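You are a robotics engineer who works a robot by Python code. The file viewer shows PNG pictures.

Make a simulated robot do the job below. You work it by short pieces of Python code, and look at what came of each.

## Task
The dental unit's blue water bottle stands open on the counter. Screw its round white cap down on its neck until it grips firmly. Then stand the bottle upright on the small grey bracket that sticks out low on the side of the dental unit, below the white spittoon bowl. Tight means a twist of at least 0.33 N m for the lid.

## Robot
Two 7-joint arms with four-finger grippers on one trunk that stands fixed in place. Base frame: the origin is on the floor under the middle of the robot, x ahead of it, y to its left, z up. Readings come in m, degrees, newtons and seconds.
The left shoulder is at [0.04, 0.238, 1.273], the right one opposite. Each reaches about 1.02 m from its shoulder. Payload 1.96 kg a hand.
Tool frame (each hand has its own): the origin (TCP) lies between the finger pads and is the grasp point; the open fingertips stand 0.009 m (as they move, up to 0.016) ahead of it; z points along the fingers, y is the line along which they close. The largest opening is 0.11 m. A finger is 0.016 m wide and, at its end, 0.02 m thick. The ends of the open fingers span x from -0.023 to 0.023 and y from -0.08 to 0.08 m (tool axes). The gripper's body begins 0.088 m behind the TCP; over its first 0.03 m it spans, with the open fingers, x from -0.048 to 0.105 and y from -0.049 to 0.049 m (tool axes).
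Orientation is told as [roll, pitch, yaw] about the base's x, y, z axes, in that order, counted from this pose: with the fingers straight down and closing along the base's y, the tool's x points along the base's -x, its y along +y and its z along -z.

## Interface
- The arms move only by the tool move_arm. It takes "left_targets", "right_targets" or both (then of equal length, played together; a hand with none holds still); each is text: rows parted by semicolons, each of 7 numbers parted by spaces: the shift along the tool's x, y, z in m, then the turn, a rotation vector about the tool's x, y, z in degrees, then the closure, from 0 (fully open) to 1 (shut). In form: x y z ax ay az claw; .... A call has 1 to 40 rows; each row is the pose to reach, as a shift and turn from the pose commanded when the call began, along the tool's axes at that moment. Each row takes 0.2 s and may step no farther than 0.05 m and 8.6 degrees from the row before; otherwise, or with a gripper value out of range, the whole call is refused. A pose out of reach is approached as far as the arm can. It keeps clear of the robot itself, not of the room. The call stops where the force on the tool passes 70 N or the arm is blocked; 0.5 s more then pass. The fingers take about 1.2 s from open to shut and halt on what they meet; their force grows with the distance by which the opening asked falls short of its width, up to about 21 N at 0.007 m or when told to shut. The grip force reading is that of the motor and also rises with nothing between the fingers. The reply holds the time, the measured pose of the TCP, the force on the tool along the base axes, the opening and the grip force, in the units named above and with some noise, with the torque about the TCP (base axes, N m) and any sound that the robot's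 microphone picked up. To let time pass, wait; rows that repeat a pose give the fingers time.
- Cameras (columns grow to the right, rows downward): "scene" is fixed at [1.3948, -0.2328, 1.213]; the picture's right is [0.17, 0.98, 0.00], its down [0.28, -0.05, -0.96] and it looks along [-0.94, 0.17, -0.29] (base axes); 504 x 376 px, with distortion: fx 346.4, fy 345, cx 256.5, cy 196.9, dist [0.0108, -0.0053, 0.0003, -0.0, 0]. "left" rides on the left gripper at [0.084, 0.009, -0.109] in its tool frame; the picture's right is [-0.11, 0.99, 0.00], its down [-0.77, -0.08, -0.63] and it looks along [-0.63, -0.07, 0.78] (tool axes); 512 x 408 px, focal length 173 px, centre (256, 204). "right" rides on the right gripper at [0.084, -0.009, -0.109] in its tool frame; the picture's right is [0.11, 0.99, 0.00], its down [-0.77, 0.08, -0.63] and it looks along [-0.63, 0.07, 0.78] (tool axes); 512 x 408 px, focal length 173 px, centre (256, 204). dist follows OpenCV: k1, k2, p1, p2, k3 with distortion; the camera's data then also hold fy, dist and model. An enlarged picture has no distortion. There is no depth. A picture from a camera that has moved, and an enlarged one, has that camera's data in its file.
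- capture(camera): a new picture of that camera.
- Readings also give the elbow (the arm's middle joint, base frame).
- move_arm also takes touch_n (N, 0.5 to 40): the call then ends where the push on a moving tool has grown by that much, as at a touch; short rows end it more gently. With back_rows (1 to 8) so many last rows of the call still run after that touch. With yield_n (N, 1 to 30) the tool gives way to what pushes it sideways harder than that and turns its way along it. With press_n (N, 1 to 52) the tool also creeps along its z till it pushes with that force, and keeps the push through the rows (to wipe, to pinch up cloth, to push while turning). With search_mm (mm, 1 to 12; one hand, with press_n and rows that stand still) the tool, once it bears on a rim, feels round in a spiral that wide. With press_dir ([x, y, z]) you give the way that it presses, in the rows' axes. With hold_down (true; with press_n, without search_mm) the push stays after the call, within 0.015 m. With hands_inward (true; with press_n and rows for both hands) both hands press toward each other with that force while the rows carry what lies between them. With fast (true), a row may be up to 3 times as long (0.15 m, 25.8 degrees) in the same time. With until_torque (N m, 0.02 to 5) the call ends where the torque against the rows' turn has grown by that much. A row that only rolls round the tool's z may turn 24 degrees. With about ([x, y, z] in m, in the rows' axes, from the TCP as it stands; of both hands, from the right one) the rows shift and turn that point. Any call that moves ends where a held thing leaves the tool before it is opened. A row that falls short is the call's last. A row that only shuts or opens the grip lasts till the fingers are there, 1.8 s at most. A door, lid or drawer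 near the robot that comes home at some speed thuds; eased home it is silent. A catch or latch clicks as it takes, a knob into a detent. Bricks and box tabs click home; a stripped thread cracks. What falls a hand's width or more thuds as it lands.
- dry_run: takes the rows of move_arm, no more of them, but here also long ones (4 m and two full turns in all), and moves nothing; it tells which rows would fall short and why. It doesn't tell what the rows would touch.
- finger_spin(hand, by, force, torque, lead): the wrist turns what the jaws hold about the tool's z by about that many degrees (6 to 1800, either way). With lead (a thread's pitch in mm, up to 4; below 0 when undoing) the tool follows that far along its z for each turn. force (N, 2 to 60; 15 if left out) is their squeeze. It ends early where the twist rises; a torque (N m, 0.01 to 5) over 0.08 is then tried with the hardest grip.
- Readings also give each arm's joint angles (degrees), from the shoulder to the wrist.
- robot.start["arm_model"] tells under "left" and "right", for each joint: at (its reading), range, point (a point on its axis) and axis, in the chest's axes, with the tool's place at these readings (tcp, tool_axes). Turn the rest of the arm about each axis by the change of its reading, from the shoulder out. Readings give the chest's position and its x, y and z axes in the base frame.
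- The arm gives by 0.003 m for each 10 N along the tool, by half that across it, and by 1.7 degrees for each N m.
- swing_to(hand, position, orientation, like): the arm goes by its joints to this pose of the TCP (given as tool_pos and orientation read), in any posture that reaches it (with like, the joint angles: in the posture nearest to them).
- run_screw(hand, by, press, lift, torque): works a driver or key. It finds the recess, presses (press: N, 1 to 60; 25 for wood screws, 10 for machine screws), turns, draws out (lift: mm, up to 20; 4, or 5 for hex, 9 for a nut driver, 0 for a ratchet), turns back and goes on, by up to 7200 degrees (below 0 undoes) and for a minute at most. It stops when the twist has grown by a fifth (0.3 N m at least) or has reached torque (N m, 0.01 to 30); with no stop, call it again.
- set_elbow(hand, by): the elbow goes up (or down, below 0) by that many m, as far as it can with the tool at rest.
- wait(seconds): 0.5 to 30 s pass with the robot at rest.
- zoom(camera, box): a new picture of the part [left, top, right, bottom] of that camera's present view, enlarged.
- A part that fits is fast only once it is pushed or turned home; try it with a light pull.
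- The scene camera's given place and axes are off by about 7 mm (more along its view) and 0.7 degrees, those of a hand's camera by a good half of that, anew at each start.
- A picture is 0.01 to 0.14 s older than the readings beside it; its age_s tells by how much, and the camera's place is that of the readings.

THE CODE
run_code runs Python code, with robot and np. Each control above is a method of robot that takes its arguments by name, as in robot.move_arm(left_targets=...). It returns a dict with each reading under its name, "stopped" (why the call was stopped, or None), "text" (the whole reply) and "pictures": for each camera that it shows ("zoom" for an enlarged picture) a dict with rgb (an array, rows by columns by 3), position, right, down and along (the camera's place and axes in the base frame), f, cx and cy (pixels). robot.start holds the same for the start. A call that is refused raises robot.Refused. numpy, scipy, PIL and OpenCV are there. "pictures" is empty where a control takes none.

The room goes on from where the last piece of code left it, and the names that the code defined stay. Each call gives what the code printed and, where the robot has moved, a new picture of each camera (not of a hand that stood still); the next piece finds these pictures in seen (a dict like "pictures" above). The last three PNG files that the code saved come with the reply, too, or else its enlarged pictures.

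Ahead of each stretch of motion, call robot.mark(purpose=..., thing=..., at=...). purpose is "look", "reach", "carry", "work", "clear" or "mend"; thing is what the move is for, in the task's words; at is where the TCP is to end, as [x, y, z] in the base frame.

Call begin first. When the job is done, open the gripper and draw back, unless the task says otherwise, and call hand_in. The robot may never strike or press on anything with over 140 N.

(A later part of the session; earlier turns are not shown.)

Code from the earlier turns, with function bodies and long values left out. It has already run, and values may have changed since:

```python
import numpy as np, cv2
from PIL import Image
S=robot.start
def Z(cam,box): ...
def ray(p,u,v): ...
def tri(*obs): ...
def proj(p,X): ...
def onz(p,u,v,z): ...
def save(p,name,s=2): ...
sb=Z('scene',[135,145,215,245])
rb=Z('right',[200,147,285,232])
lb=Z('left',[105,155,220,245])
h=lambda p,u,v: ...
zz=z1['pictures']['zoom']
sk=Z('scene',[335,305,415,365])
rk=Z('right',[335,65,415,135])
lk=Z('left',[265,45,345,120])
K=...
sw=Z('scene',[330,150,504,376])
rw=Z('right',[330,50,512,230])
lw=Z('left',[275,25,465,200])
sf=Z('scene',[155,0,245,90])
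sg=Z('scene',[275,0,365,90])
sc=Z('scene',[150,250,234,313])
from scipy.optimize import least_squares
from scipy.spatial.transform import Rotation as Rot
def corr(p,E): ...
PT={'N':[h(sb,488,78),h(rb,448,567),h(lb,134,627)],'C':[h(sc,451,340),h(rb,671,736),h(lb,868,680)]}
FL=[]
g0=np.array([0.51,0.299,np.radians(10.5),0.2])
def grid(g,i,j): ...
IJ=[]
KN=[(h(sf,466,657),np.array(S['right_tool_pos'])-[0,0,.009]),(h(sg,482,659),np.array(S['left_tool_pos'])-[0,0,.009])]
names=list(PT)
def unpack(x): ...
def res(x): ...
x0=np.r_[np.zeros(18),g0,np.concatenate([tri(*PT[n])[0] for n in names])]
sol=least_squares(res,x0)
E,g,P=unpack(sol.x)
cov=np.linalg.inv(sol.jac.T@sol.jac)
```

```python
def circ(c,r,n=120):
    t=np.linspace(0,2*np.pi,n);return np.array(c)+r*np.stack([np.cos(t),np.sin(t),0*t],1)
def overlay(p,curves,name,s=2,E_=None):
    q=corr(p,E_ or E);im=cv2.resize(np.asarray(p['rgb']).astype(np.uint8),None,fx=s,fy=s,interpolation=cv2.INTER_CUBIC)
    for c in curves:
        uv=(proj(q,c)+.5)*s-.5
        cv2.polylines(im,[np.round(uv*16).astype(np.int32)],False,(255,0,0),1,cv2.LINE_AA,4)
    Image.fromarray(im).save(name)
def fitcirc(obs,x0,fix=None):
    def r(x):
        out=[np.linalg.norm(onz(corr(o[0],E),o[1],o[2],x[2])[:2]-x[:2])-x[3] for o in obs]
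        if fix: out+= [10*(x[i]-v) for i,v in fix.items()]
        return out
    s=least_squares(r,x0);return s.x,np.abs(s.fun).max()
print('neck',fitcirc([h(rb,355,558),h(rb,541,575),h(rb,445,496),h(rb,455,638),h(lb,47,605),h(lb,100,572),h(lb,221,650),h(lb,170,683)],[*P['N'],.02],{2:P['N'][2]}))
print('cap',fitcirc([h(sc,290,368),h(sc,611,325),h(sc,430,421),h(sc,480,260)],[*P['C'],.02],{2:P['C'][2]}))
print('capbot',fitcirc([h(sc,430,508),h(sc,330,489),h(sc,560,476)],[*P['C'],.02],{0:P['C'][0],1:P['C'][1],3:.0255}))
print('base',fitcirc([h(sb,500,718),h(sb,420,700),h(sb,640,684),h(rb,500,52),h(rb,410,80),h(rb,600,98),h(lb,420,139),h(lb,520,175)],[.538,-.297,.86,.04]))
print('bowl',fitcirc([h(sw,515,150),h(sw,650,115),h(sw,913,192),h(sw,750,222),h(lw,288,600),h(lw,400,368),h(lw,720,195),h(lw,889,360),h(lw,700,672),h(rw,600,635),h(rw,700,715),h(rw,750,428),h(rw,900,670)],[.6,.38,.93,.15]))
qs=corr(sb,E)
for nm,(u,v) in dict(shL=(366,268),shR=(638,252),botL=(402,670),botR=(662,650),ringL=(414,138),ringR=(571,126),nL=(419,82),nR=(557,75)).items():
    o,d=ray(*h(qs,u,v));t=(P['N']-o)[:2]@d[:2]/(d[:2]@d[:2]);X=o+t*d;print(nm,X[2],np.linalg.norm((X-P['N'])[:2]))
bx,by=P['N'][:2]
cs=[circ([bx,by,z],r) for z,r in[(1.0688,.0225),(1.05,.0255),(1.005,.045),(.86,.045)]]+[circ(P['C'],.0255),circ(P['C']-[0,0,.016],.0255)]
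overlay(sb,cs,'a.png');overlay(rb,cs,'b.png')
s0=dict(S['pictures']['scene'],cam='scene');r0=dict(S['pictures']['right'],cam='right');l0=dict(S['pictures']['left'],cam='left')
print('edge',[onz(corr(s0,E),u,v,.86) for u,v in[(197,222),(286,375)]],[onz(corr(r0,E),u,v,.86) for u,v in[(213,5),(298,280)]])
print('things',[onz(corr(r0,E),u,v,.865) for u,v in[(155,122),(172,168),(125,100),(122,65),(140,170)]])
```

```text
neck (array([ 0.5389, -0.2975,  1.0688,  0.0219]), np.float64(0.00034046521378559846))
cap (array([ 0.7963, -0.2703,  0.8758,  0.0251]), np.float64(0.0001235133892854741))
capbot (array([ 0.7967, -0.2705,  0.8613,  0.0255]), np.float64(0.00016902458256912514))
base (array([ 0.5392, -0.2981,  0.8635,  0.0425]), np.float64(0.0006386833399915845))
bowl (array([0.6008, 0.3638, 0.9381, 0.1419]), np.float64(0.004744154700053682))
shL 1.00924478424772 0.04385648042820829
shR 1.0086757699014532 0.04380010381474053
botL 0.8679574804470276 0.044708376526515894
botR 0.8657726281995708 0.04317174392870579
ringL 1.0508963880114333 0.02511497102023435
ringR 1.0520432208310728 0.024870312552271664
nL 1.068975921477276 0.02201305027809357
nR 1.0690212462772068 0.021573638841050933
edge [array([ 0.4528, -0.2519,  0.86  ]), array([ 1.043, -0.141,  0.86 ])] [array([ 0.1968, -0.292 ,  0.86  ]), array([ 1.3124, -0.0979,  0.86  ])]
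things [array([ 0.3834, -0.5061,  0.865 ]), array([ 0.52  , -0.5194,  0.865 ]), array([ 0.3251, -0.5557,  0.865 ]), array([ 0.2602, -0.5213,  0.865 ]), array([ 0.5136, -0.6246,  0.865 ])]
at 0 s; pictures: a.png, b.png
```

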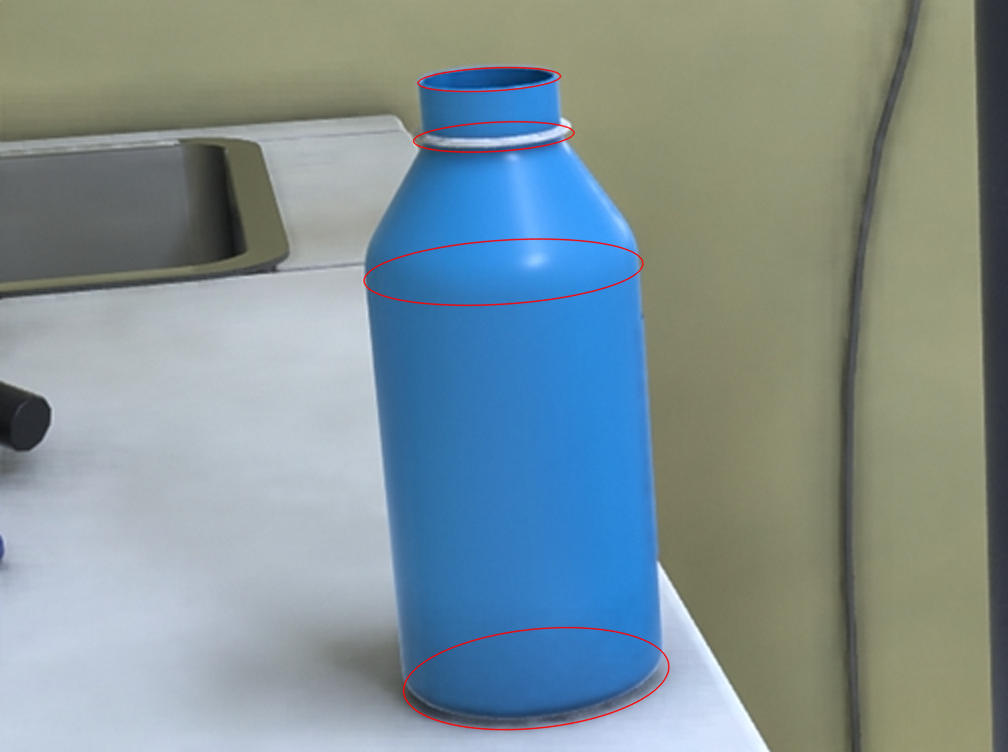

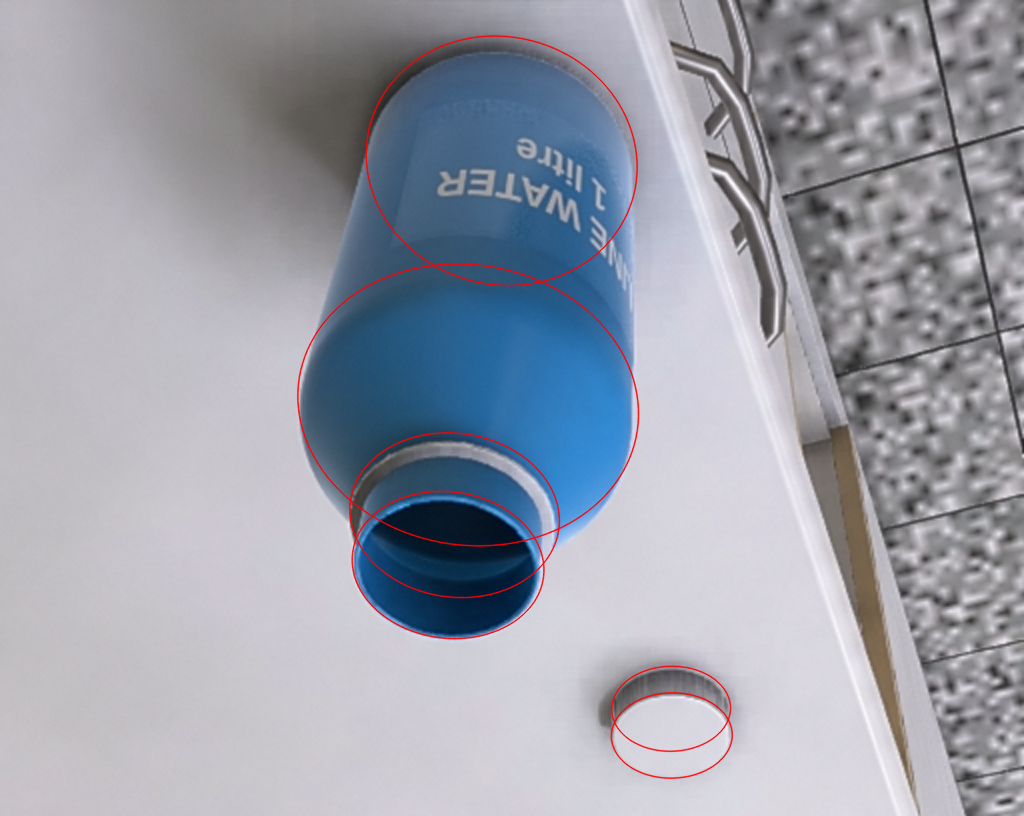

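```python
R0=np.diag([-1.,1,-1])
def Rori(o): return Rot.from_euler('xyz',o,degrees=True).as_matrix()@R0
def ori(R): return Rot.from_matrix(R@R0.T).as_euler('xyz',degrees=True)
def Rdown(yaw): return Rori([0,0,yaw])
def Rside(head,pitch,camup=False):
    a,p=np.radians([head,pitch]);z=np.array([np.cos(a)*np.cos(p),np.sin(a)*np.cos(p),-np.sin(p)]);y=np.array([-np.sin(a),np.cos(a),0])
    if camup:y=-y
    return np.array([np.cross(y,z),y,z]).T
AM=S['arm_model'];CH=np.array(S['chest position'])
def fk(hand,q):
    m=AM[hand];T=np.eye(4);pts=[]
    for i in range(7):
        p=np.array(m['point'][i]);a=np.array(m['axis'][i]);a=a/np.linalg.norm(a)
        pts.append(T[:3,:3]@p+T[:3,3]+CH)
        R=Rot.from_rotvec(a*np.radians(q[i]-m['at'][i])).as_matrix();M=np.eye(4);M[:3,:3]=R;M[:3,3]=p-R@p;T=T@M
    return T[:3,:3]@np.array(m['tcp'])+T[:3,3]+CH,T[:3,:3]@np.array(m['tool_axes']).T,np.array(pts)
def ik(hand,p,R,q0,w=0.0003):
    rg=np.array(AM[hand]['range']);q0=np.clip(np.array(q0,float),rg[:,0]+.1,rg[:,1]-.1)
    def r(q):
        pp,RR,_=fk(hand,q);return np.r_[(pp-p)*10,Rot.from_matrix(RR@R.T).as_rotvec()*2,(q-q0)*w]
    s=least_squares(r,q0,bounds=(rg[:,0],rg[:,1]));return s.x,np.linalg.norm(s.fun[:3])/10,np.degrees(np.linalg.norm(s.fun[3:6])/2)
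def rows(p0,Ra,poses):
    out=[]
    for p,R,c in poses:
        d=Ra.T@(np.array(p)-p0);rv=Rot.from_matrix(Ra.T@R).as_rotvec(degrees=True)
        out.append(' '.join(f'{v:.5f}' for v in [*d,*rv,c]))
    return '; '.join(out)
CMD={k:[np.array(S[k+'_tool_pos']),Rori(S[k+'_orientation']),0.] for k in('left','right')}
B=np.array([.539,-.2977,.860]);CAP=np.array([.7965,-.2704,.876]);BR=np.array([.4985,.291,.436])
for yaw in(-13,10,30):
    d=robot.dry_run(right_targets=rows(*CMD['right'][:2],[([.72,-.26,1.1],Rdown(yaw),.3),(CAP+[0,0,.05],Rdown(yaw),.3),(CAP+[0,0,.002],Rdown(yaw),.3)]));print(d)
    q=S['right_joint angles']
    for t in np.linspace(0,1,10): q,e1,e2=ik('right',CMD['right'][0]*(1-t)+t*CAP,Rdown(-13.4*(1-t)+yaw*t),q)
    print(q,e1,e2,fk('right',q)[2][3])
    for t in np.linspace(0,1,10): q,e1,e2=ik('right',CAP*(1-t)+t*(B+[0,0,.22]),Rdown(yaw),q)
    print(q,e1,e2,fk('right',q)[2][3])
for pitch in(10,15,20,25):
    G=B+[0,0,.12]
    ps=[(G-Rside(-45,pitch)[:,2]*.1,Rside(-45,pitch),0),(G,Rside(-45,pitch),0),([.52,-.05,.99],Rside(-10,pitch),0),([.5,.05,.75],Rside(35,pitch),0),([.47,.17,.61],Rside(68,pitch),0),(BR+[0,0,.17],Rside(68,pitch),0),(BR+[0,0,.12],Rside(68,pitch),0),(BR+[0,0,.12]-Rside(68,pitch)[:,2]*.08,Rside(68,pitch),0)]
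    print(pitch,robot.dry_run(left_targets=rows(*CMD['left'][:2],ps))['text'])
```

```text
{'stopped': None, 'text': 'right hand would fall short: row 2, 3 (row 2: joint 7 at its end (1 is at the shoulder); short by 0.009 m and 0.0 degrees; another posture of the arm reaches the last pose)', 'right hand would fall short': 'row 2, 3 (row 2: joint 7 at its end (1 is at the shoulder); short by 0.009 m and 0.0 degrees; another posture of the arm reaches the last pose)', 'pictures': {}}
[  84.5534   16.2205 -118.209    35.9467  -91.6592   79.8957 -172.    ] 0.003012751270005762 1.4217015434939517 [ 0.4692 -0.3332  1.2177]
[ 118.185    48.3756 -124.4308  111.4209 -101.7189   85.6115 -136.4777] 1.4634840523690417e-06 0.00044919360626659126 [ 0.3255 -0.5503  1.4064]
{'stopped': None, 'text': 'right hand would fall short: row 1, 2, 3 (row 1: joint 7 at its end (1 is at the shoulder); short by 0.048 m and 3.0 degrees; another posture of the arm reaches the last pose)', 'right hand would fall short': 'row 1, 2, 3 (row 1: joint 7 at its end (1 is at the shoulder); short by 0.048 m and 3.0 degrees; another posture of the arm reaches the last pose)', 'pictures': {}}
[  90.705    20.2974 -128.2238   54.3089  -90.0093   64.3236 -172.    ] 0.015884216610308685 9.511976814702942 [ 0.4639 -0.3667  1.2591]
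[ 123.8808   45.2262 -133.3665  111.4226  -95.3625   77.9745 -158.3883] 1.5290926302019268e-06 0.00050297759364627 [ 0.3252 -0.5348  1.4388]
{'stopped': None, 'text': 'right hand would fall short: row 1, 2, 3 (row 1: joint 7 at its end (1 is at the shoulder); short by 0.13 m and 15.0 degrees; another posture of the arm reaches the last pose)', 'right hand would fall short': 'row 1, 2, 3 (row 1: joint 7 at its end (1 is at the shoulder); short by 0.13 m and 15.0 degrees; another posture of the arm reaches the last pose)', 'pictures': {}}
[  96.3789   19.6551 -139.916    65.4999  -90.0095   49.6883 -172.    ] 0.025003837452981136 16.95303193071118 [ 0.4637 -0.3664  1.2963]
[ 130.3685   40.1498 -144.0613  113.8584  -89.9981   66.5442 -172.    ] 0.0044822635634281975 3.0105509161236874 [ 0.3242 -0.5081  1.4812]
10 left hand would fall short: row 1, 2, 3, 4, 5, 6, 7, 8 (row 1: joint 5 at its end (1 is at the shoulder); short by 0.168 m and 35.0 degrees; no clear posture reaches the last pose from here; it does with the tool turned by [-11.0, 2.0, -10.0] degrees about the base axes)
15 left hand would fall short: row 1, 2, 3, 4, 5, 6, 7, 8 (row 1: joint 5 at its end (1 is at the shoulder); short by 0.152 m and 30.0 degrees; another posture of the arm reaches the last pose)
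20 left hand would fall short: row 1, 2, 3, 4, 5, 6, 7, 8 (row 1: joint 5 at its end (1 is at the shoulder); short by 0.132 m and 25.0 degrees; another posture of the arm reaches the last pose)
25 left hand would fall short: row 1, 2, 3, 4, 5, 6, 7, 8 (row 1: joint 5 at its end (1 is at the shoulder); short by 0.109 m and 19.0 degrees; another posture of the arm reaches the last pose)
at 0 s; pictures: scene
```

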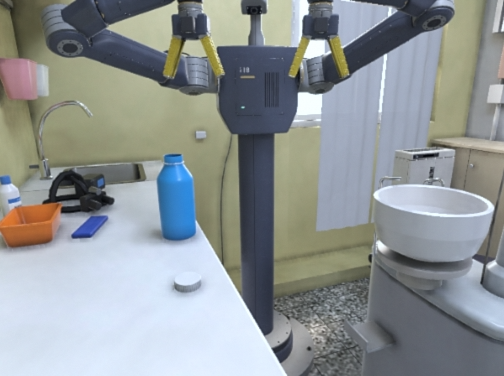

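```python
rng=np.random.default_rng(0)
def swivel(hand,q):
    P_=fk(hand,q)[2];s,e,w=P_[1],P_[3],P_[5];a=(w-s)/np.linalg.norm(w-s)
    d=np.array([0,0,-1.]);d=d-a*(a@d);d/=np.linalg.norm(d);o=np.cross(a,d)*(1 if hand=='left' else -1)
    return np.degrees(np.arctan2((e-s)@o,(e-s)@d))
def iks(hand,p,R,sw_,q0):
    rg=np.array(AM[hand]['range']);q0=np.clip(np.array(q0,float),rg[:,0]+.1,rg[:,1]-.1)
    def r(q):
        pp,RR,_=fk(hand,q);return np.r_[(pp-p)*10,Rot.from_matrix(RR@R.T).as_rotvec()*2,((swivel(hand,q)-sw_+180)%360-180)*.01]
    s=least_squares(r,q0,bounds=(rg[:,0],rg[:,1]),max_nfev=40);return s.x,np.linalg.norm(s.fun)
print(swivel('left',S['left_joint angles']),swivel('right',S['right_joint angles']))
import time;t0=time.time()
for nm,p,hd in(('grasp',B+[0,0,.12],-45),('brk',BR+[0,0,.12],68)):
  for up in(False,True):
    for sw_ in (0,45,90):
        found=[]
        for q5,q6,q7 in((-100,60,-100),(100,60,100),(-100,-60,100),(100,-60,-100),(-100,60,100),(100,60,-100),(-100,-60,-100),(100,-60,100)):
            q,e=iks('left',p,Rside(hd,22,up),sw_,[50,10,-sw_,70,q5,q6,q7])
            if e<.01 and not any(np.abs(q-f).max()<3 for f in found): found.append(q)
        for f in found: print(nm,up,sw_,np.round(f),fk('left',f)[2][3])
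print(time.time()-t0)
```

```text
94.71159500147118 76.47295454324897
grasp False 0 [ 18. -19. -45. 100. 158.  68. 164.] [0.1898 0.0728 0.8913]
grasp False 0 [ 18. -19. -45. 100.  15. -68.  21.] [0.1899 0.0727 0.8914]
grasp False 45 [ 44.  -4. -74. 100.  17. -70.  66.] [0.3526 0.1798 0.9654]
grasp False 45 [  44.   -4.  -74.  100.  159.   70. -152.] [0.3526 0.1799 0.9654]
grasp False 90 [  74.   -4. -106.  100.   20.  -71.  111.] [0.4597 0.1802 1.1441]
grasp False 90 [  74.   -3. -106.  100.  161.   71. -109.] [0.4597 0.1803 1.1441]
grasp True 0 [ 18. -19. -45. 100. 158.  68. -16.] [0.1898 0.0727 0.8913]
grasp True 0 [  18.  -19.  -45.  100.   15.  -68. -159.] [0.1899 0.0727 0.8914]
grasp True 45 [ 44.  -4. -74. 100. 159.  70.  28.] [0.3526 0.1799 0.9654]
grasp True 45 [  44.   -4.  -74.  100.   17.  -70. -114.] [0.3526 0.1798 0.9654]
grasp True 90 [  74.   -4. -106.  100.   20.  -71.  -69.] [0.4597 0.1802 1.1441]
grasp True 90 [  74.   -4. -106.  100.  161.   71.   71.] [0.4597 0.1802 1.1441]
brk False 0 [ 12.  -5. -20.  45. -44. -93. 147.] [0.1628 0.1923 0.8506]
brk False 0 [ 12.  -5. -20.  45.  81.  93. -88.] [0.1627 0.1924 0.8506]
brk False 45 [  22.    7.  -63.   45.    5. -113.  168.] [0.2195 0.26   0.8693]
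brk False 45 [ 22.   7. -63.  45. 111. 113. -86.] [0.2195 0.2601 0.8693]
brk False 90 [  37.    8. -107.   45.  151.  118.  -70.] [0.2974 0.2675 0.9143]
brk False 90 [  37.    8. -108.   45.   51. -118. -170.] [0.2974 0.2674 0.9143]
brk True 0 [ 12.  -5. -20.  45. -44. -93. -33.] [0.1629 0.1923 0.8506]
brk True 0 [ 12.  -5. -20.  45.  81.  93.  92.] [0.1628 0.1924 0.8506]
brk True 45 [  22.    7.  -63.   45.    5. -113.  -12.] [0.2196 0.26   0.8693]
brk True 45 [ 22.   7. -63.  45. 111. 113.  94.] [0.2195 0.26   0.8693]
brk True 90 [  37.    8. -107.   45.  151.  118.  110.] [0.2974 0.2675 0.9143]
brk True 90 [  37.    8. -108.   45.   51. -118.   10.] [0.2974 0.2674 0.9143]
4.374258995056152
at 0 s; pictures: none, as the robot has not moved
```

```python
cS,cR,cL=corr(sw,E),corr(rw,E),corr(lw,E)
print('foot R',[onz(*h(cR,*q),0)[:2] for q in[(325,10),(290,70),(272,170),(271,300),(283,390)]])
print('foot L',[onz(*h(cL,*q),0)[:2] for q in[(170,40),(160,130),(168,210),(218,350),(240,410)]])
for z in(.68,.70,.72,.74):
    print(z,'R',[onz(*h(cR,*q),z)[:2] for q in[(705,5),(645,95),(588,240),(565,335)]])
    print(z,'L',[onz(*h(cL,*q),z)[:2] for q in[(332,5),(321,90),(328,245),(333,275)]])
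    print(z,'S',[onz(*h(cS,*q),z)[:2] for q in[(522,372),(570,417),(690,500),(780,565),(900,622)]])
print('saucer',fitcirc([h(sw,522,325),h(sw,600,392),h(sw,720,408),h(sw,838,368),h(rw,493,470),h(rw,600,305),h(rw,800,232),h(lw,260,440),h(lw,350,262),h(lw,510,187)],[.6,.364,.78,.12]))
for nm,(u,v) in dict(sauL=(522,345),sauR=(838,385),stemL=(592,425),stemR=(740,450)).items():
    o,d=ray(*h(cS,u,v));c=np.array([.6,.364,0]);t=(c-o)[:2]@d[:2]/(d[:2]@d[:2]);X=o+t*d;print(nm,X,np.linalg.norm((X-c)[:2]))
print('pipe foot',tri(h(cR,630,143),h(cL,303,136)))
q0=np.array(S['left_joint angles'])
for hd in(-30,-45):
  for sw_ in(50,70):
    Rg=Rside(hd,13,True);G=B+[0,0,.125]
    q1,e=iks('left',G-Rg[:,2]*.11,Rg,sw_,[50,0,-80,100,17,-70,-100]);print(hd,sw_,q1,e)
    for t in np.linspace(0,1,7):
        p,R,pts=fk('left',q0*(1-t)+q1*t);print('  ',p,R[:,2],pts[3],pts[5])
```

```text
foot R [array([0.3196, 0.3937]), array([0.3776, 0.3612]), array([0.492 , 0.3595]), array([0.6703, 0.3925]), array([0.8179, 0.4409])]
foot L [array([0.3129, 0.3814]), array([0.3902, 0.3534]), array([0.4737, 0.3472]), array([0.6593, 0.3845]), array([0.7504, 0.4035])]
0.68 R [array([0.3368, 0.3377]), array([0.3824, 0.3217]), array([0.4718, 0.3222]), array([0.5425, 0.3344])]
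0.68 L [array([0.3532, 0.3476]), array([0.3896, 0.3383]), array([0.4723, 0.3363]), array([0.4911, 0.3382])]
0.68 S [array([0.4514, 0.3134]), array([0.5406, 0.3131]), array([0.679 , 0.3371]), array([0.7655, 0.3494]), array([0.8348, 0.3857])]
0.7 R [array([0.3356, 0.3214]), array([0.3799, 0.3059]), array([0.4667, 0.3064]), array([0.5353, 0.3182])]
0.7 L [array([0.3534, 0.3411]), array([0.3887, 0.332 ]), array([0.469 , 0.3301]), array([0.4872, 0.332 ])]
0.7 S [array([0.487 , 0.2927]), array([0.5728, 0.2924]), array([0.706 , 0.3156]), array([0.7892, 0.3274]), array([0.8559, 0.3623])]
0.72 R [array([0.3344, 0.3052]), array([0.3773, 0.2902]), array([0.4616, 0.2906]), array([0.5282, 0.3021])]
0.72 L [array([0.3535, 0.3346]), array([0.3878, 0.3258]), array([0.4657, 0.3239]), array([0.4834, 0.3258])]
0.72 S [array([0.5225, 0.2721]), array([0.605 , 0.2718]), array([0.733, 0.294]), array([0.8129, 0.3054]), array([0.877 , 0.3389])]
0.74 R [array([0.3332, 0.289 ]), array([0.3748, 0.2744]), array([0.4565, 0.2748]), array([0.521, 0.286])]
0.74 L [array([0.3537, 0.328 ]), array([0.3869, 0.3195]), array([0.4624, 0.3177]), array([0.4795, 0.3195])]
0.74 S [array([0.558 , 0.2514]), array([0.6371, 0.2511]), array([0.7599, 0.2725]), array([0.8366, 0.2834]), array([0.8981, 0.3155])]
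saucer (array([0.5814, 0.3716, 0.7692, 0.1229]), np.float64(0.007297120492303896))
sauL [0.5396 0.2596 0.7563] 0.12064520226961573
sauR [0.6825 0.4498 0.7726] 0.11902150547668965
stemL [0.5687 0.3172 0.6872] 0.05629857504543136
stemR [0.6387 0.4093 0.6933] 0.05958662721665191
pipe foot (array([0.4095, 0.3256, 0.679 ]), [0.0012, 0.0012])
-30 50 [  43.4055   -2.973   -88.549   116.0857    5.7669 -103.498   -80.9818] 5.124217797185624e-14
   [0.4355 0.0976 1.2585] [-0.0011 -0.001  -1.    ] [0.3999 0.438  1.4402] [0.4357 0.0979 1.4863]
   [ 0.4017 -0.0404  1.1946] [-0.2449 -0.4154 -0.8761] [0.4436 0.398  1.3664] [0.4575 0.0543 1.3942]
   [ 0.356  -0.1635  1.1961] [-0.433  -0.7711 -0.4668] [0.4675 0.3564 1.2816] [0.4546 0.0122 1.3024]
   [ 0.3627 -0.2459  1.2246] [-0.2898 -0.9566  0.0301] [0.4691 0.3138 1.1917] [ 0.4287 -0.028   1.2178]
   [ 0.4197 -0.282   1.2081] [ 0.1608 -0.9491  0.2707] [0.4478 0.2703 1.1031] [ 0.383  -0.0658  1.1464]
   [ 0.4642 -0.2774  1.1208] [ 0.6208 -0.7745  0.1214] [0.4046 0.2266 1.0224] [ 0.3227 -0.101   1.0932]
   [ 0.4462 -0.2441  1.0097] [ 0.8438 -0.4872 -0.2249] [0.3427 0.183  0.9552] [ 0.2539 -0.1332  1.061 ]
-30 70 [  58.1992   -4.2215 -101.0878  116.0862   18.1678 -113.7684  -58.825 ] 1.2440392002306126e-11
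   [0.4355 0.0976 1.2585] [-0.0011 -0.001  -1.    ] [0.3999 0.438  1.4402] [0.4357 0.0979 1.4863]
   [ 0.4002 -0.0409  1.1989] [-0.2404 -0.4078 -0.8808] [0.4401 0.3964 1.3827] [0.4549 0.0521 1.3995]
   [ 0.3572 -0.1656  1.1998] [-0.4152 -0.7643 -0.4933] [0.4664 0.3533 1.316 ] [0.4518 0.0085 1.3122]
   [ 0.3689 -0.2522  1.2191] [-0.2562 -0.9655 -0.0472] [0.4768 0.309  1.244 ] [ 0.4273 -0.0322  1.2299]
   [ 0.4257 -0.2913  1.1896] [ 0.1845 -0.9729  0.1393] [0.4704 0.264  1.1708] [ 0.3836 -0.0697  1.1578]
   [ 0.4644 -0.2831  1.1008] [ 0.6147 -0.7888  0.0017] [0.4475 0.2189 1.1007] [ 0.3243 -0.1035  1.1005]
   [ 0.4462 -0.2441  1.0097] [ 0.8438 -0.4872 -0.2249] [0.4093 0.1741 1.0377] [ 0.2539 -0.1332  1.061 ]
-45 50 [  42.2061    6.8943  -81.0197  120.2168    6.4441  -76.6057 -101.413 ] 1.6713213835682943e-10
   [0.4355 0.0976 1.2585] [-0.0011 -0.001  -1.    ] [0.3999 0.438  1.4402] [0.4357 0.0979 1.4863]
   [ 0.3967 -0.0194  1.1983] [-0.2646 -0.3796 -0.8865] [0.4391 0.4099 1.3647] [0.457  0.0671 1.4003]
   [ 0.3502 -0.1253  1.1976] [-0.4743 -0.7151 -0.5135] [0.46   0.3809 1.28  ] [0.4583 0.0376 1.3146]
   [ 0.3516 -0.1999  1.226 ] [-0.3923 -0.9191 -0.0358] [0.4608 0.3513 1.1909] [0.4409 0.0095 1.2341]
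   [ 0.4061 -0.2379  1.2187] [-0.0061 -0.9696  0.2444] [0.4405 0.3211 1.1027] [ 0.4074 -0.0171  1.163 ]
   [ 0.4624 -0.2431  1.1385] [ 0.4443 -0.8834  0.1487] [0.4    0.2905 1.0206] [ 0.3611 -0.0419  1.1046]
   [ 0.4632 -0.2219  1.0097] [ 0.689  -0.689  -0.2249] [0.3412 0.2597 0.9496] [ 0.3062 -0.065   1.061 ]
-45 70 [ 57.4437   7.2878 -96.0359 120.2158   7.7511 -83.0444 -79.3787] 4.5354626229941035e-11
   [0.4355 0.0976 1.2585] [-0.0011 -0.001  -1.    ] [0.3999 0.438  1.4402] [0.4357 0.0979 1.4863]
   [ 0.402  -0.016   1.1986] [-0.2352 -0.3624 -0.9019] [0.4349 0.4102 1.3809] [0.4556 0.0666 1.404 ]
   [ 0.3596 -0.122   1.19  ] [-0.4281 -0.6964 -0.5759] [0.4579 0.3817 1.3143] [0.4571 0.0367 1.3212]
   [ 0.3589 -0.2011  1.2067] [-0.3609 -0.9196 -0.1551] [0.4675 0.3525 1.2432] [0.441  0.0085 1.242 ]
   [ 0.4054 -0.2446  1.193 ] [-0.0152 -0.9948  0.1006] [0.4628 0.3228 1.1706] [ 0.4088 -0.018   1.1701]
   [ 0.4559 -0.2502  1.1193] [ 0.4083 -0.9117  0.0456] [0.4439 0.2928 1.0995] [ 0.3629 -0.0425  1.1089]
   [ 0.4632 -0.2219  1.0097] [ 0.689  -0.689  -0.2249] [0.4113 0.2625 1.033 ] [ 0.3062 -0.065   1.061 ]
at 0 s; pictures: none, as the robot has not moved
```

```python
from scipy.spatial import cKDTree
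def box(x0,x1,y0,y1,z0,z1,s=.012):
    return np.array(np.meshgrid(*[np.linspace(a,b,max(2,int((b-a)/s)+1)) for a,b in((x0,x1),(y0,y1),(z0,z1))])).reshape(3,-1).T
HAND=np.vstack([box(-.023,.023,-.08,.08,-.09,.012),box(-.048,.105,-.05,.05,-.15,-.088),box(-.048,.048,-.05,.05,-.27,-.15)])
rh=cKDTree(HAND@CMD['right'][1].T+CMD['right'][0])
G=B+[0,0,.125]
for hd,back in((-55,.16),(-55,.22),(-62,.16),(-62,.2),(-70,.16),(-70,.2)):
  for sw_ in(45,65):
    Rg=Rside(hd,13,True)
    q1,e=iks('left',G-Rg[:,2]*back,Rg,sw_,[50,0,-80,100,17,-70,-100])
    q2,e2,_=ik('left',G,Rg,q1)
    dm=[];dev=[]
    for t in np.linspace(0,1,21):
        p,R,pts=fk('left',q0*(1-t)+q1*t);dm.append(rh.query(HAND@R.T+p)[0].min())
        a=CMD['left'][0];b=G-Rg[:,2]*back;u=(b-a)/np.linalg.norm(b-a);dev.append(np.linalg.norm(np.cross(p-a,u)))
    print(hd,back,sw_,np.round(q1),round(e,3),np.round(q2),round(min(dm),3),round(max(dev),3),fk('left',q1)[2][3])
```

```text
-55 0.16 45 [  35.   15.  -70.  128.   18.  -63. -124.] 0.0 [  42.    0.  -71.   99.   13.  -48. -127.] 0.001 0.201 [0.3017 0.3239 0.9265]
-55 0.16 65 [  51.   18.  -87.  128.    9.  -65. -100.] 0.0 [  55.    3.  -87.   99.    5.  -49. -101.] 0.001 0.174 [0.3775 0.3462 1.0074]
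-55 0.22 45 [  32.   20.  -68.  137.   20.  -68. -124.] 0.0 [  41.    0.  -70.   99.   13.  -48. -129.] 0.001 0.204 [0.2769 0.3622 0.9202]
-55 0.22 65 [  49.   24.  -86.  137.   11.  -69. -101.] 0.0 [  54.    3.  -86.   99.    5.  -49. -102.] 0.002 0.177 [0.3569 0.3874 1.002 ]
-62 0.16 45 [  35.   18.  -64.  125.   30.  -54. -140.] 0.0 [  40.    1.  -67.   97.   26.  -41. -146.] 0.002 0.206 [0.2992 0.3441 0.9301]
-62 0.16 65 [  51.   22.  -82.  125.   15.  -50. -114.] 0.0 [  53.    4.  -83.   97.   11.  -38. -117.] 0.001 0.172 [0.3696 0.3754 1.0109]
-62 0.2 45 [  33.   21.  -61.  131.   33.  -56. -141.] 0.0 [  39.    0.  -66.   97.   27.  -42. -148.] 0.001 0.208 [0.2805 0.3722 0.9263]
-62 0.2 65 [  49.   27.  -80.  131.   17.  -51. -115.] 0.0 [  52.    4.  -82.   97.   13.  -38. -119.] 0.001 0.175 [0.3523 0.4075 1.0083]
-70 0.16 45 [  36.   19.  -58.  120.   51.  -47. -161.] 0.0 [  40.    1.  -63.   95.   46.  -38. -169.] 0.001 0.214 [0.3031 0.3564 0.9371]
-70 0.16 65 [  51.   25.  -77.  120.   31.  -35. -136.] 0.0 [  53.    5.  -80.   95.   28.  -28. -140.] 0.002 0.177 [0.3658 0.3952 1.0172]
-70 0.2 45 [  33.   23.  -54.  125.   54.  -49. -163.] 0.0 [  38.    0.  -60.   95.   48.  -40. -172.] 0.002 0.216 [0.284  0.3851 0.934 ]
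-70 0.2 65 [  49.   29.  -74.  125.   35.  -36. -139.] 0.0 [  51.    5.  -78.   95.   31.  -29. -144.] 0.011 0.179 [0.3461 0.4291 1.0158]
at 0 s; pictures: none, as the robot has not moved
```

```python
from scipy.spatial.transform import Slerp
def resample(poses,maxd=.04,maxa=7.5,ease=True,nmin=2):
    # poses: dense list of (p,R,c); returns evenly timed rows with soft ends
    Pp=np.array([p for p,_,_ in poses]);Rr=Rot.from_matrix([R for _,R,_ in poses]);Cc=np.array([c for *_,c in poses])
    ds=np.maximum(np.linalg.norm(np.diff(Pp,axis=0),axis=1)/maxd,np.degrees((Rr[:-1].inv()*Rr[1:]).magnitude())/maxa)+1e-9
    s=np.r_[0,np.cumsum(ds)];L=s[-1];n=nmin
    while True:
        w=np.ones(n)
        if ease:
            k=np.arange(n);w=np.minimum(1,np.minimum((k+1)/2.5,(n-k)/3.2))
        if w.sum()>=L:break
        n+=1
    t=np.clip(np.cumsum(w)/w.sum()*L,0,L);sl=Slerp(s,Rr)
    return [(np.array([np.interp(x,s,Pp[:,i]) for i in range(3)]),sl(x).as_matrix(),float(np.interp(x,s,Cc))) for x in t]
def tail(hd,pitch=13):
    Rb=Rside(62,pitch,True)
    return [(G,Rside(hd,pitch,True),0),([.52,-.1,1.0],Rside(hd+25,pitch,True),0),([.48,.05,.8],Rside(20,pitch,True),0),([.46,.18,.63],Rside(55,pitch,True),0),(BR+[0,0,.175],Rb,0),(BR+[0,0,.12],Rb,0),(BR+[0,0,.14]-Rb[:,2]*.08,Rb,0)]
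cands={}
for hd,sw_,k in((-50,60,1.8),(-50,80,1.8),(-50,95,1.8),(-50,80,2.4)):
    Rg=Rside(hd,13,True)
    q1,e=iks('left',G-Rg[:,2]*.12,Rg,sw_,[50,0,-80,100,17,-70,-100])
    poses=[];dm=[]
    for t in np.linspace(0,1,61):
        a=1-(1-t)**k;tt=np.array([a,a,a,a,a,t**1.3,a])
        p,R,pts=fk('left',q0+(q1-q0)*tt);poses.append((p,R,0));dm.append(rh.query(HAND@R.T+p)[0].min())
    rs=resample(poses,.048,8.3);cands[hd,sw_,k]=rs
    print(hd,sw_,k,np.round(q1),len(rs),min(dm));print(np.array([p for p,_,_ in poses[::10]]))
    print(robot.dry_run(left_targets=rows(*CMD['left'][:2],rs+tail(hd)))['text'])
```

```text
-50 60 1.8 [ 49.  11. -86. 122.   8. -71. -98.] 28 0.01065682226543321
[[ 0.4355  0.0976  1.2585]
 [ 0.3117  0.0234  1.1779]
 [ 0.238  -0.0645  1.1828]
 [ 0.2413 -0.1568  1.1957]
 [ 0.297  -0.2323  1.1576]
 [ 0.3723 -0.2582  1.0747]
 [ 0.4638 -0.2081  1.012 ]]
left hand would fall short: row 31, 32, 33, 34, 35 (row 31: joint 3, 7 at its end (1 is at the shoulder); short by 0.079 m and 102.0 degrees; another posture of the arm reaches the last pose)
-50 80 1.8 [  65.   10. -102.  122.    6.  -77.  -75.] 27 0.0180467546560919
[[ 0.4355  0.0976  1.2585]
 [ 0.3191  0.03    1.1732]
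 [ 0.2435 -0.0593  1.1573]
 [ 0.2336 -0.1574  1.1476]
 [ 0.2786 -0.2347  1.1   ]
 [ 0.3588 -0.2566  1.0317]
 [ 0.4638 -0.2081  1.012 ]]
left hand would fall short: row 30, 31, 32, 33, 34 (row 30: joint 3, 7 at its end (1 is at the shoulder); short by 0.079 m and 102.0 degrees; another posture of the arm reaches the last pose)
-50 95 1.8 [  76.    7. -113.  122.    7.  -81.  -58.] 27 0.021391206660250267
[[ 0.4355  0.0976  1.2585]
 [ 0.3212  0.0322  1.1707]
 [ 0.2445 -0.0566  1.1416]
 [ 0.2288 -0.1553  1.1145]
 [ 0.2706 -0.23    1.0574]
 [ 0.3555 -0.2491  0.9993]
 [ 0.4638 -0.2081  1.012 ]]
left hand would fall short: row 30, 31, 32, 33, 34 (row 30: joint 3, 7 at its end (1 is at the shoulder); short by 0.079 m and 102.0 degrees; another posture of the arm reaches the last pose)
-50 80 2.4 [  65.   10. -102.  122.    6.  -77.  -75.] 29 0.03161849809589892
[[ 0.4355  0.0976  1.2585]
 [ 0.2815  0.0287  1.1707]
 [ 0.2073 -0.0621  1.1689]
 [ 0.2049 -0.1627  1.1476]
 [ 0.2513 -0.2389  1.0837]
 [ 0.344  -0.2585  1.0178]
 [ 0.4638 -0.2081  1.012 ]]
left hand would fall short: row 32, 33, 34, 35, 36 (row 32: joint 3, 7 at its end (1 is at the shoulder); short by 0.079 m and 102.0 degrees; another posture of the arm reaches the last pose)
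at 0 s; pictures: scene
```

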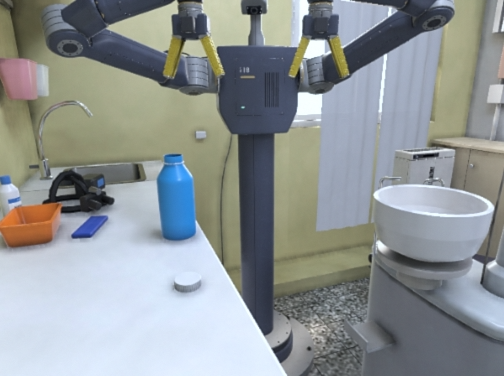

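```python
def jac(hand,q):
    m=AM[hand];T=np.eye(4);ps=[];ax=[]
    for i in range(7):
        p=np.array(m['point'][i]);a=np.array(m['axis'][i]);a=a/np.linalg.norm(a)
        ps.append(T[:3,:3]@p+T[:3,3]+CH);ax.append(T[:3,:3]@a)
        R=cv2.Rodrigues(a*np.radians(q[i]-m['at'][i]))[0];M=np.eye(4);M[:3,:3]=R;M[:3,3]=p-R@p;T=T@M
    tp=T[:3,:3]@np.array(m['tcp'])+T[:3,3]+CH;ps=np.array(ps);ax=np.array(ax)
    return tp,T[:3,:3]@np.array(m['tool_axes']).T,np.vstack([np.cross(ax,tp-ps).T,ax.T]),ps
def track(hand,q,poses,sub=3):
    q=np.array(q,float);out=[];rg=np.array(AM[hand]['range'])
    for p,R,*_ in poses:
        for k in range(sub+1):
            tp,TR,J,_=jac(hand,q);e=np.r_[p-tp,Rot.from_matrix(R@TR.T).as_rotvec()]/max(1,sub-k)
            q=q+np.degrees(J.T@np.linalg.solve(J@J.T+1e-5*np.eye(6),e))
        out.append(q.copy())
    return np.array(out)
def line(a,b,n=20):
    sl=Slerp([0,1],Rot.from_matrix([a[1],b[1]]))
    return [(np.array(a[0])*(1-t)+np.array(b[0])*t,sl(t).as_matrix(),a[2]*(1-t)+b[2]*t) for t in np.linspace(0,1,n)]
def poly(ws,n=10): return sum([line(a,b,n) for a,b in zip(ws[:-1],ws[1:])],[])
rs=cands[-50,80,1.8]
Q=track('left',q0,rs+poly([rs[-1]]+tail(-50),6))
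for q in Q[::3]: print(np.round(q),round(swivel('left',q)))
print('geodesic')
for hd in(-50,-70,-90):
    Rg=Rside(hd,13,True);ps=line(CMD['left'],(G-Rg[:,2]*.12,Rg,0),25)
    print(hd,np.degrees(Rot.from_matrix(Rg@CMD['left'][1].T).magnitude()))
    for q in track('left',q0,ps)[::4]: print(np.round(q),round(swivel('left',q)))
for sw_ in(20,45,65):
    q1,e=iks('left',G,Rside(-50,13,True),sw_,[50,0,-80,100,17,-70,-100]);print('carry',sw_)
    for q in track('left',q1,poly(tail(-50),6))[::5]: print(np.round(q),round(swivel('left',q)))
```

```text
[ 113.   30.  -85.  118. -101.  117. -142.] 94
[  99.   27.  -81.  118.  -89.  114. -130.] 87
[  83.   22.  -75.  119.  -76.  103. -113.] 77
[ 69.  18. -72. 120. -68.  86. -93.] 68
[ 59.  15. -71. 121. -66.  64. -72.] 61
[ 54.  13. -76. 121. -74.  39. -45.] 59
[  51.   13.  -81.  121. -125.   26.   11.] 60
[  37.    9.  -71.  122. -166.   49.   22.] 43
[  32.    8.  -68.  122. -195.   64.   20.] 38
[  31.    7.  -68.  122. -204.   67.   19.] 37
[  34.    1.  -67.  109. -201.   59.   21.] 35
[  36.   -3.  -66.   99. -199.   53.   22.] 35
[  27.    4.  -62.  116. -217.   70.   21.] 29
[  22.    8.  -58.  125. -227.   80.   18.] 27
[   3.    5.  -53.  114. -260.   79.   36.] 8
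[  -2.    2.  -48.  102. -278.   85.   51.] -1
[  -2.   -2.  -41.   82. -290.   97.   67.] -4
[   3.   -5.  -36.   64. -293.  105.   78.] -4
[   6.   -1.  -33.   61. -287.  104.   81.] 5
[   8.    1.  -31.   58. -284.  102.   83.] 10
[  12.   -0.  -33.   46. -282.  100.   92.] 12
[  15.   -2.  -34.   36. -281.   98.  100.] 13
[  10.   -3.  -34.   47. -286.  104.   90.] 6
geodesic
-50 151.48871573602813
[ 114.   31.  -85.  118. -103.  117. -143.] 95
[ 100.   31.  -76.  117. -101.  106. -117.] 84
[  86.   31.  -69.  120. -104.   91.  -91.] 75
[  72.   29.  -64.  125. -116.   78.  -63.] 67
[  57.   24.  -62.  128. -140.   70.  -35.] 59
[  39.   15.  -59.  128. -171.   70.  -14.] 43
[  20.    1.  -55.  122. -198.   66.   -1.] 19
-70 136.3832592830083
[ 114.   31.  -85.  118. -103.  117. -143.] 95
[ 101.   30.  -78.  114.  -99.  108. -123.] 86
[  88.   30.  -72.  114.  -99.   96. -102.] 77
[  75.   29.  -66.  115. -102.   82.  -81.] 69
[  61.   26.  -62.  116. -112.   68.  -59.] 62
[  47.   21.  -58.  117. -130.   57.  -36.] 52
[  31.   11.  -52.  114. -153.   52.  -18.] 34
-90 121.91342463665761
[ 114.   31.  -85.  118. -103.  117. -143.] 95
[ 102.   29.  -80.  112.  -99.  110. -129.] 87
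[  91.   27.  -75.  107.  -96.  101. -114.] 80
[ 79.  26. -70. 104. -94.  90. -99.] 72
[ 67.  23. -65. 101. -94.  77. -85.] 65
[ 56.  20. -61.  99. -97.  63. -70.] 57
[  45.   14.  -57.   97. -103.   49.  -55.] 47
carry 20
[  27.   -8.  -56.   99.   13.  -52. -147.] 20
[   9.   -2.  -45.  125.   -1.  -70. -140.] 6
[ -11.   -8.  -35.  109.  -57.  -57. -106.] -20
[-10. -15. -20.  82. -79. -72. -64.] -31
[ -0. -15.  -6.  62. -79. -81. -45.] -30
[  6. -12.  -2.  54. -77. -80. -41.] -22
[ 12. -11.  -1.  36. -80. -83. -27.] -21
[  3. -17.  -3.  52. -80. -86. -35.] -34
carry 45
[  42.   -1.  -74.   99.    7.  -54. -117.] 45
[  26.   10.  -63.  125.   -1.  -82. -110.] 32
[  5.   7. -58. 109. -37. -90. -83.] 12
[ -1.  -1. -42.  82. -49. -98. -53.] -3
[   4.   -4.  -30.   62.  -49. -101.  -37.] -3
[  8.  -1. -26.  54. -47. -97. -34.] 5
[ 14.  -4. -27.  36. -50. -95. -22.] 6
[   6.   -7.  -27.   52.  -50. -103.  -29.] -7
carry 65
[ 55.   1. -89.  99.   3. -57. -94.] 65
[ 41.  15. -79. 125.   4. -93. -88.] 52
[  17.   13.  -73.  109.  -21. -109.  -66.] 31
[   7.    6.  -57.   82.  -29. -116.  -41.] 15
[   9.    3.  -46.   62.  -28. -115.  -27.] 15
[  12.    5.  -44.   54.  -26. -110.  -25.] 23
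[  17.    0.  -46.   36.  -28. -103.  -16.] 25
[  10.   -1.  -44.   52.  -28. -115.  -20.] 11
at 0 s; pictures: none, as the robot has not moved
```

```python
def armpts(hand,q):
    pts=fk(hand,q)[2];return np.vstack([np.linspace(pts[1],pts[3],30),np.linspace(pts[3],pts[4],8),np.linspace(pts[4],pts[5],20)])
def bez(ps,n=40):
    from math import comb
    ps=np.array(ps,float);m=len(ps)-1
    return [sum(comb(m,i)*t**i*(1-t)**(m-i)*ps[i] for i in range(m+1)) for t in np.linspace(0,1,n)]
YC=-35
pr=bez([CMD['right'][0],[.6,-.255,1.25],[CAP[0],CAP[1],1.15],CAP+[0,0,.06]])
prs=[(p,Rdown(-13.4+(YC+13.4)*min(1,t*1.3)),.3*t) for p,t in zip(pr,np.linspace(0,1,40))]
rsR=resample(prs,.045,7.5);print(len(rsR))
back_=[(CAP+[0,0,.002],Rdown(YC),1),(CAP+[0,0,.1],Rdown(YC),1),([.7,-.28,1.11],Rdown(-25),1),(B+[0,0,.25],Rdown(0),1),(B+[0,0,.21],Rdown(0),1)]
print(robot.dry_run(right_targets=rows(*CMD['right'][:2],rsR+back_))['text'])
QR=track('right',S['right_joint angles'],rsR+poly([rsR[-1]]+back_,5))
for q in QR[::3]: print(np.round(q),round(swivel('right',q)),fk('right',q)[2][3])
qrc=QR[len(rsR)+4];ra=cKDTree(armpts('right',qrc));print('bottle top to right arm axis',ra.query(B+[0,0,.209])[0])
for hd,back in((-45,.12),(-45,.18),(-55,.12),(-55,.18),(-65,.12),(-65,.18)):
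  for sw_ in(50,65):
    Rg=Rside(hd,13,True)
    q1,e=iks('left',G-Rg[:,2]*back,Rg,sw_,[50,0,-80,100,17,-70,-100])
    dm=[];dev=[]
    for t in np.linspace(0,1,21):
        p,R,pts=fk('left',q0*(1-t)+q1*t);dm.append(ra.query(HAND@R.T+p)[0].min()-.06)
        a=CMD['left'][0];b=G-Rg[:,2]*back;u=(b-a)/np.linalg.norm(b-a);dev.append(np.linalg.norm(np.cross(p-a,u)))
    print(hd,back,sw_,np.round(q1),round(e,3),round(min(dm),3),round(max(dev),3),fk('left',q1)[2][3])
```

```text
16
every row is in reach
[ 106.   49.  -70.  127. -114.  138. -134.] 78 [ 0.3372 -0.5529  1.3687]
[ 105.   46.  -80.  110. -122.  134. -144.] 83 [ 0.3557 -0.5351  1.3667]
[ 101.   40.  -85.   89. -127.  128. -150.] 86 [ 0.3933 -0.4951  1.3489]
[  95.   31.  -86.   67. -130.  120. -153.] 87 [ 0.4337 -0.4388  1.308 ]
[  86.   23.  -85.   47. -131.  109. -156.] 85 [ 0.4594 -0.3784  1.2456]
[  80.   19.  -83.   38. -130.  102. -158.] 84 [ 0.4628 -0.3497  1.2019]
[  78.   18.  -82.   35. -130.   99. -158.] 83 [ 0.4623 -0.3396  1.1858]
[  76.   16.  -82.   31. -130.   96. -159.] 83 [ 0.462  -0.3254  1.1705]
[  81.   19.  -83.   39. -130.  103. -158.] 84 [ 0.4631 -0.3538  1.2107]
[  85.   26.  -85.   53. -131.  109. -156.] 85 [ 0.4515 -0.3996  1.2417]
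[  93.   36.  -86.   75. -129.  119. -156.] 86 [ 0.4158 -0.4718  1.2988]
[  93.   45.  -86.   95. -127.  119. -158.] 86 [ 0.3743 -0.5281  1.2966]
[  94.   53.  -85.  111. -125.  119. -162.] 86 [ 0.3321 -0.5707  1.2959]
[  90.   53.  -85.  111. -127.  116. -160.] 87 [ 0.3314 -0.5719  1.279 ]
bottle top to right arm axis 0.0881174466801831
-45 0.12 50 [  42.    8.  -81.  122.    7.  -78. -101.] 0.0 -0.025 0.192 [0.3394 0.2648 0.9482]
-45 0.12 65 [ 53.   8. -93. 122.   8. -83. -85.] 0.0 -0.018 0.18 [0.3945 0.2692 1.0097]
-45 0.18 50 [ 40.  11. -83. 132.   8. -86. -99.] 0.0 -0.006 0.193 [0.3278 0.2928 0.9412]
-45 0.18 65 [ 52.  11. -94. 132.   9. -92. -82.] 0.0 -0.002 0.182 [0.3872 0.2949 1.0042]
-55 0.12 50 [  41.   13.  -75.  121.   14.  -60. -118.] 0.0 0.002 0.192 [0.3344 0.3055 0.9494]
-55 0.12 65 [  53.   15.  -87.  121.    8.  -62. -100.] 0.0 0.012 0.172 [0.3877 0.3182 1.0108]
-55 0.18 50 [  38.   18.  -73.  131.   16.  -65. -118.] 0.0 0.031 0.195 [0.3144 0.3457 0.9427]
-55 0.18 65 [  51.   20.  -87.  131.   10.  -67. -100.] 0.0 0.036 0.175 [0.3714 0.36   1.0057]
-65 0.12 50 [  41.   16.  -68.  117.   31.  -46. -141.] 0.0 0.028 0.198 [0.3333 0.3309 0.9546]
-65 0.12 65 [  52.   19.  -82.  117.   18.  -42. -120.] 0.0 0.035 0.17 [0.3822 0.3509 1.0154]
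-65 0.18 50 [  38.   22.  -64.  126.   35.  -49. -142.] 0.0 0.063 0.201 [0.308  0.3767 0.9489]
-65 0.18 65 [  50.   26.  -79.  126.   21.  -45. -122.] 0.0 0.067 0.174 [0.3586 0.4011 1.0119]
at 0 s; pictures: scene
```

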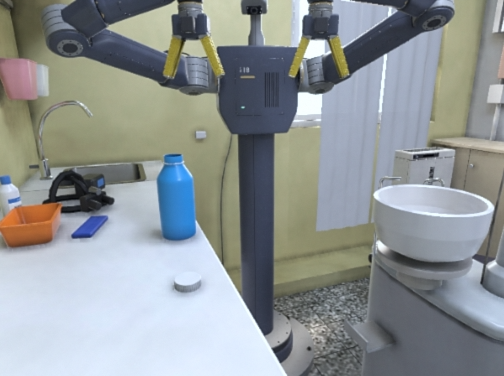

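```python
LAST={}
def show(r,hands=('left','right')):
    print('stopped:',r['stopped'],'t',r.get('time'))
    for k,v in r.items():
        if k in('text','pictures','stopped','time','chest position','chest axes'):continue
        if k.startswith(('left_','right_')) and not k.startswith(tuple(hands)):continue
        print(' ',k,v)
def go(hand,poses,**kw):
    r=robot.move_arm(**{hand+'_targets':rows(*CMD[hand][:2],poses)},**kw)
    if r['stopped'] is None and not any(k in kw for k in('press_n','yield_n')): CMD[hand]=[np.array(poses[-1][0],float),poses[-1][1],poses[-1][2]]
    else: CMD[hand]=[np.array(r[hand+'_tool_pos']),Rori(r[hand+'_orientation']),poses[-1][2]]
    LAST['r']=r;return r
robot.mark(purpose='reach',thing='round white cap',at=[.7965,-.2704,.878])
r=go('right',rsR);show(r,('right',))
q=r['right_joint angles'];print(swivel('right',q),cKDTree(armpts('right',q)).query(B+[0,0,.209])[0])
rc=Z('right',[195,140,315,250]);rc['cam']='right'
overlay(rc,[circ(CAP,.025),circ(CAP-[0,0,.016],.025)],'a.png')
s1=Z('scene',[110,90,270,310]);s1['cam']='scene';save(s1,'b.png')
```

```text
stopped: None t 3.7
  right_tool_pos [0.795, -0.2704, 0.9363]
  right_orientation [0.1, 0.2, -35.1]
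  right_contact_force [0.9, -0.5, 0.8]
  right_torque [-0.03, 0.04, -0.02]
  right_opening 0.0779
  right_finger_force 2.4
  right_joint angles [79.9, 19.2, -83.7, 38.5, -129.5, 101.8, -157.4]
  right_elbow [0.4628, -0.3534, 1.2016]
  right joints allow a turn about the tool's z of [340.0, -10.0]
84.43378942535142 0.13218959460856805
at 4 s; pictures: scene, right, a.png, b.png
```

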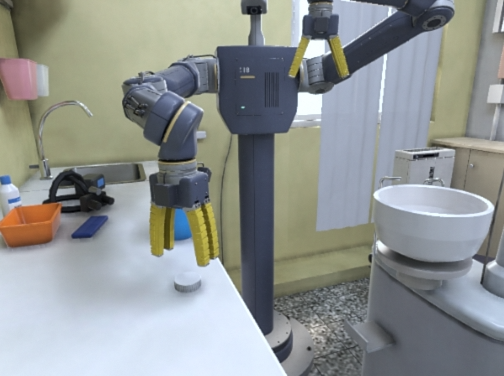

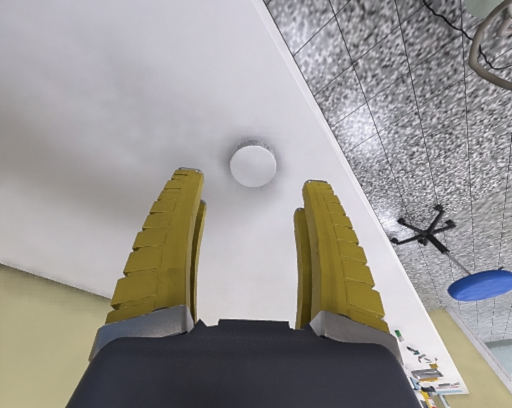

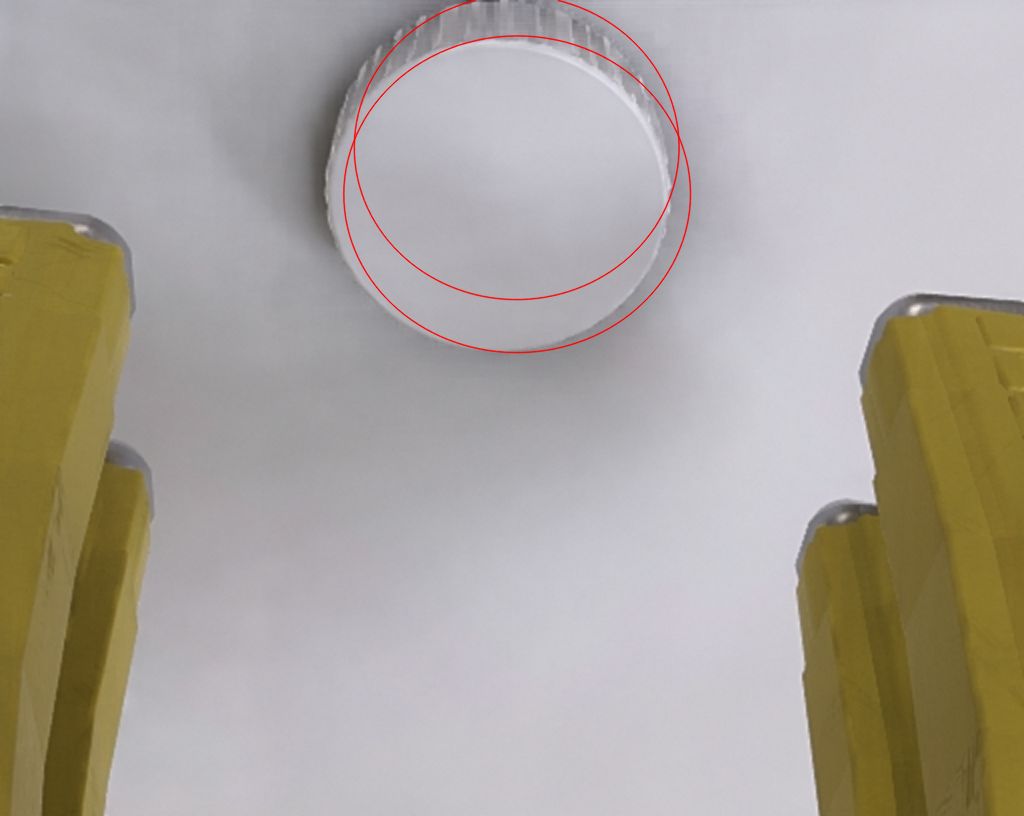

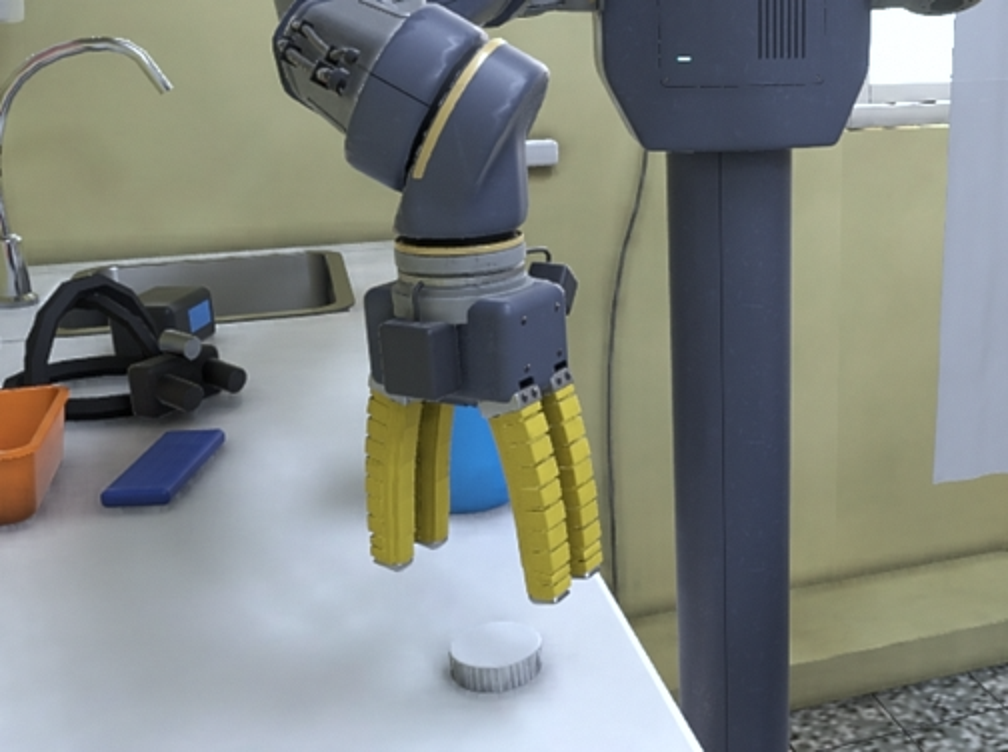

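```python
r1=r
rc2=Z('right',[170,115,335,235]);rc2['cam']='right';save(rc2,'a.png')
s2=Z('scene',[135,230,235,300]);s2['cam']='scene'
def toolpts(r,hand,pts): return np.array(pts)@Rori(r[hand+'_orientation']).T+np.array(r[hand+'_tool_pos'])
def tips(r,hand,yi,z=.014):
    return [toolpts(r,hand,[[sx*.007,sy*yi,z],[sx*.023,sy*yi,z],[sx*.023,sy*(yi+.02),z],[sx*.007,sy*(yi+.02),z],[sx*.007,sy*yi,z]]) for sx in(1,-1) for sy in(1,-1)]
overlay(s2,tips(r,'right',.039)+[circ(CAP,.025)],'b.png')
overlay(rc2,tips(r,'right',.039)+[circ(CAP,.025)],'c.png')
print(rc['position'],rc2['position'],toolpts(r,'right',[.084,-.009,-.109]))
```

```text
[ 0.722  -0.2314  1.0457] [ 0.722  -0.2314  1.0457] [ 0.7213 -0.2298  1.0456]
at 4 s; pictures: a.png, b.png, c.png
```

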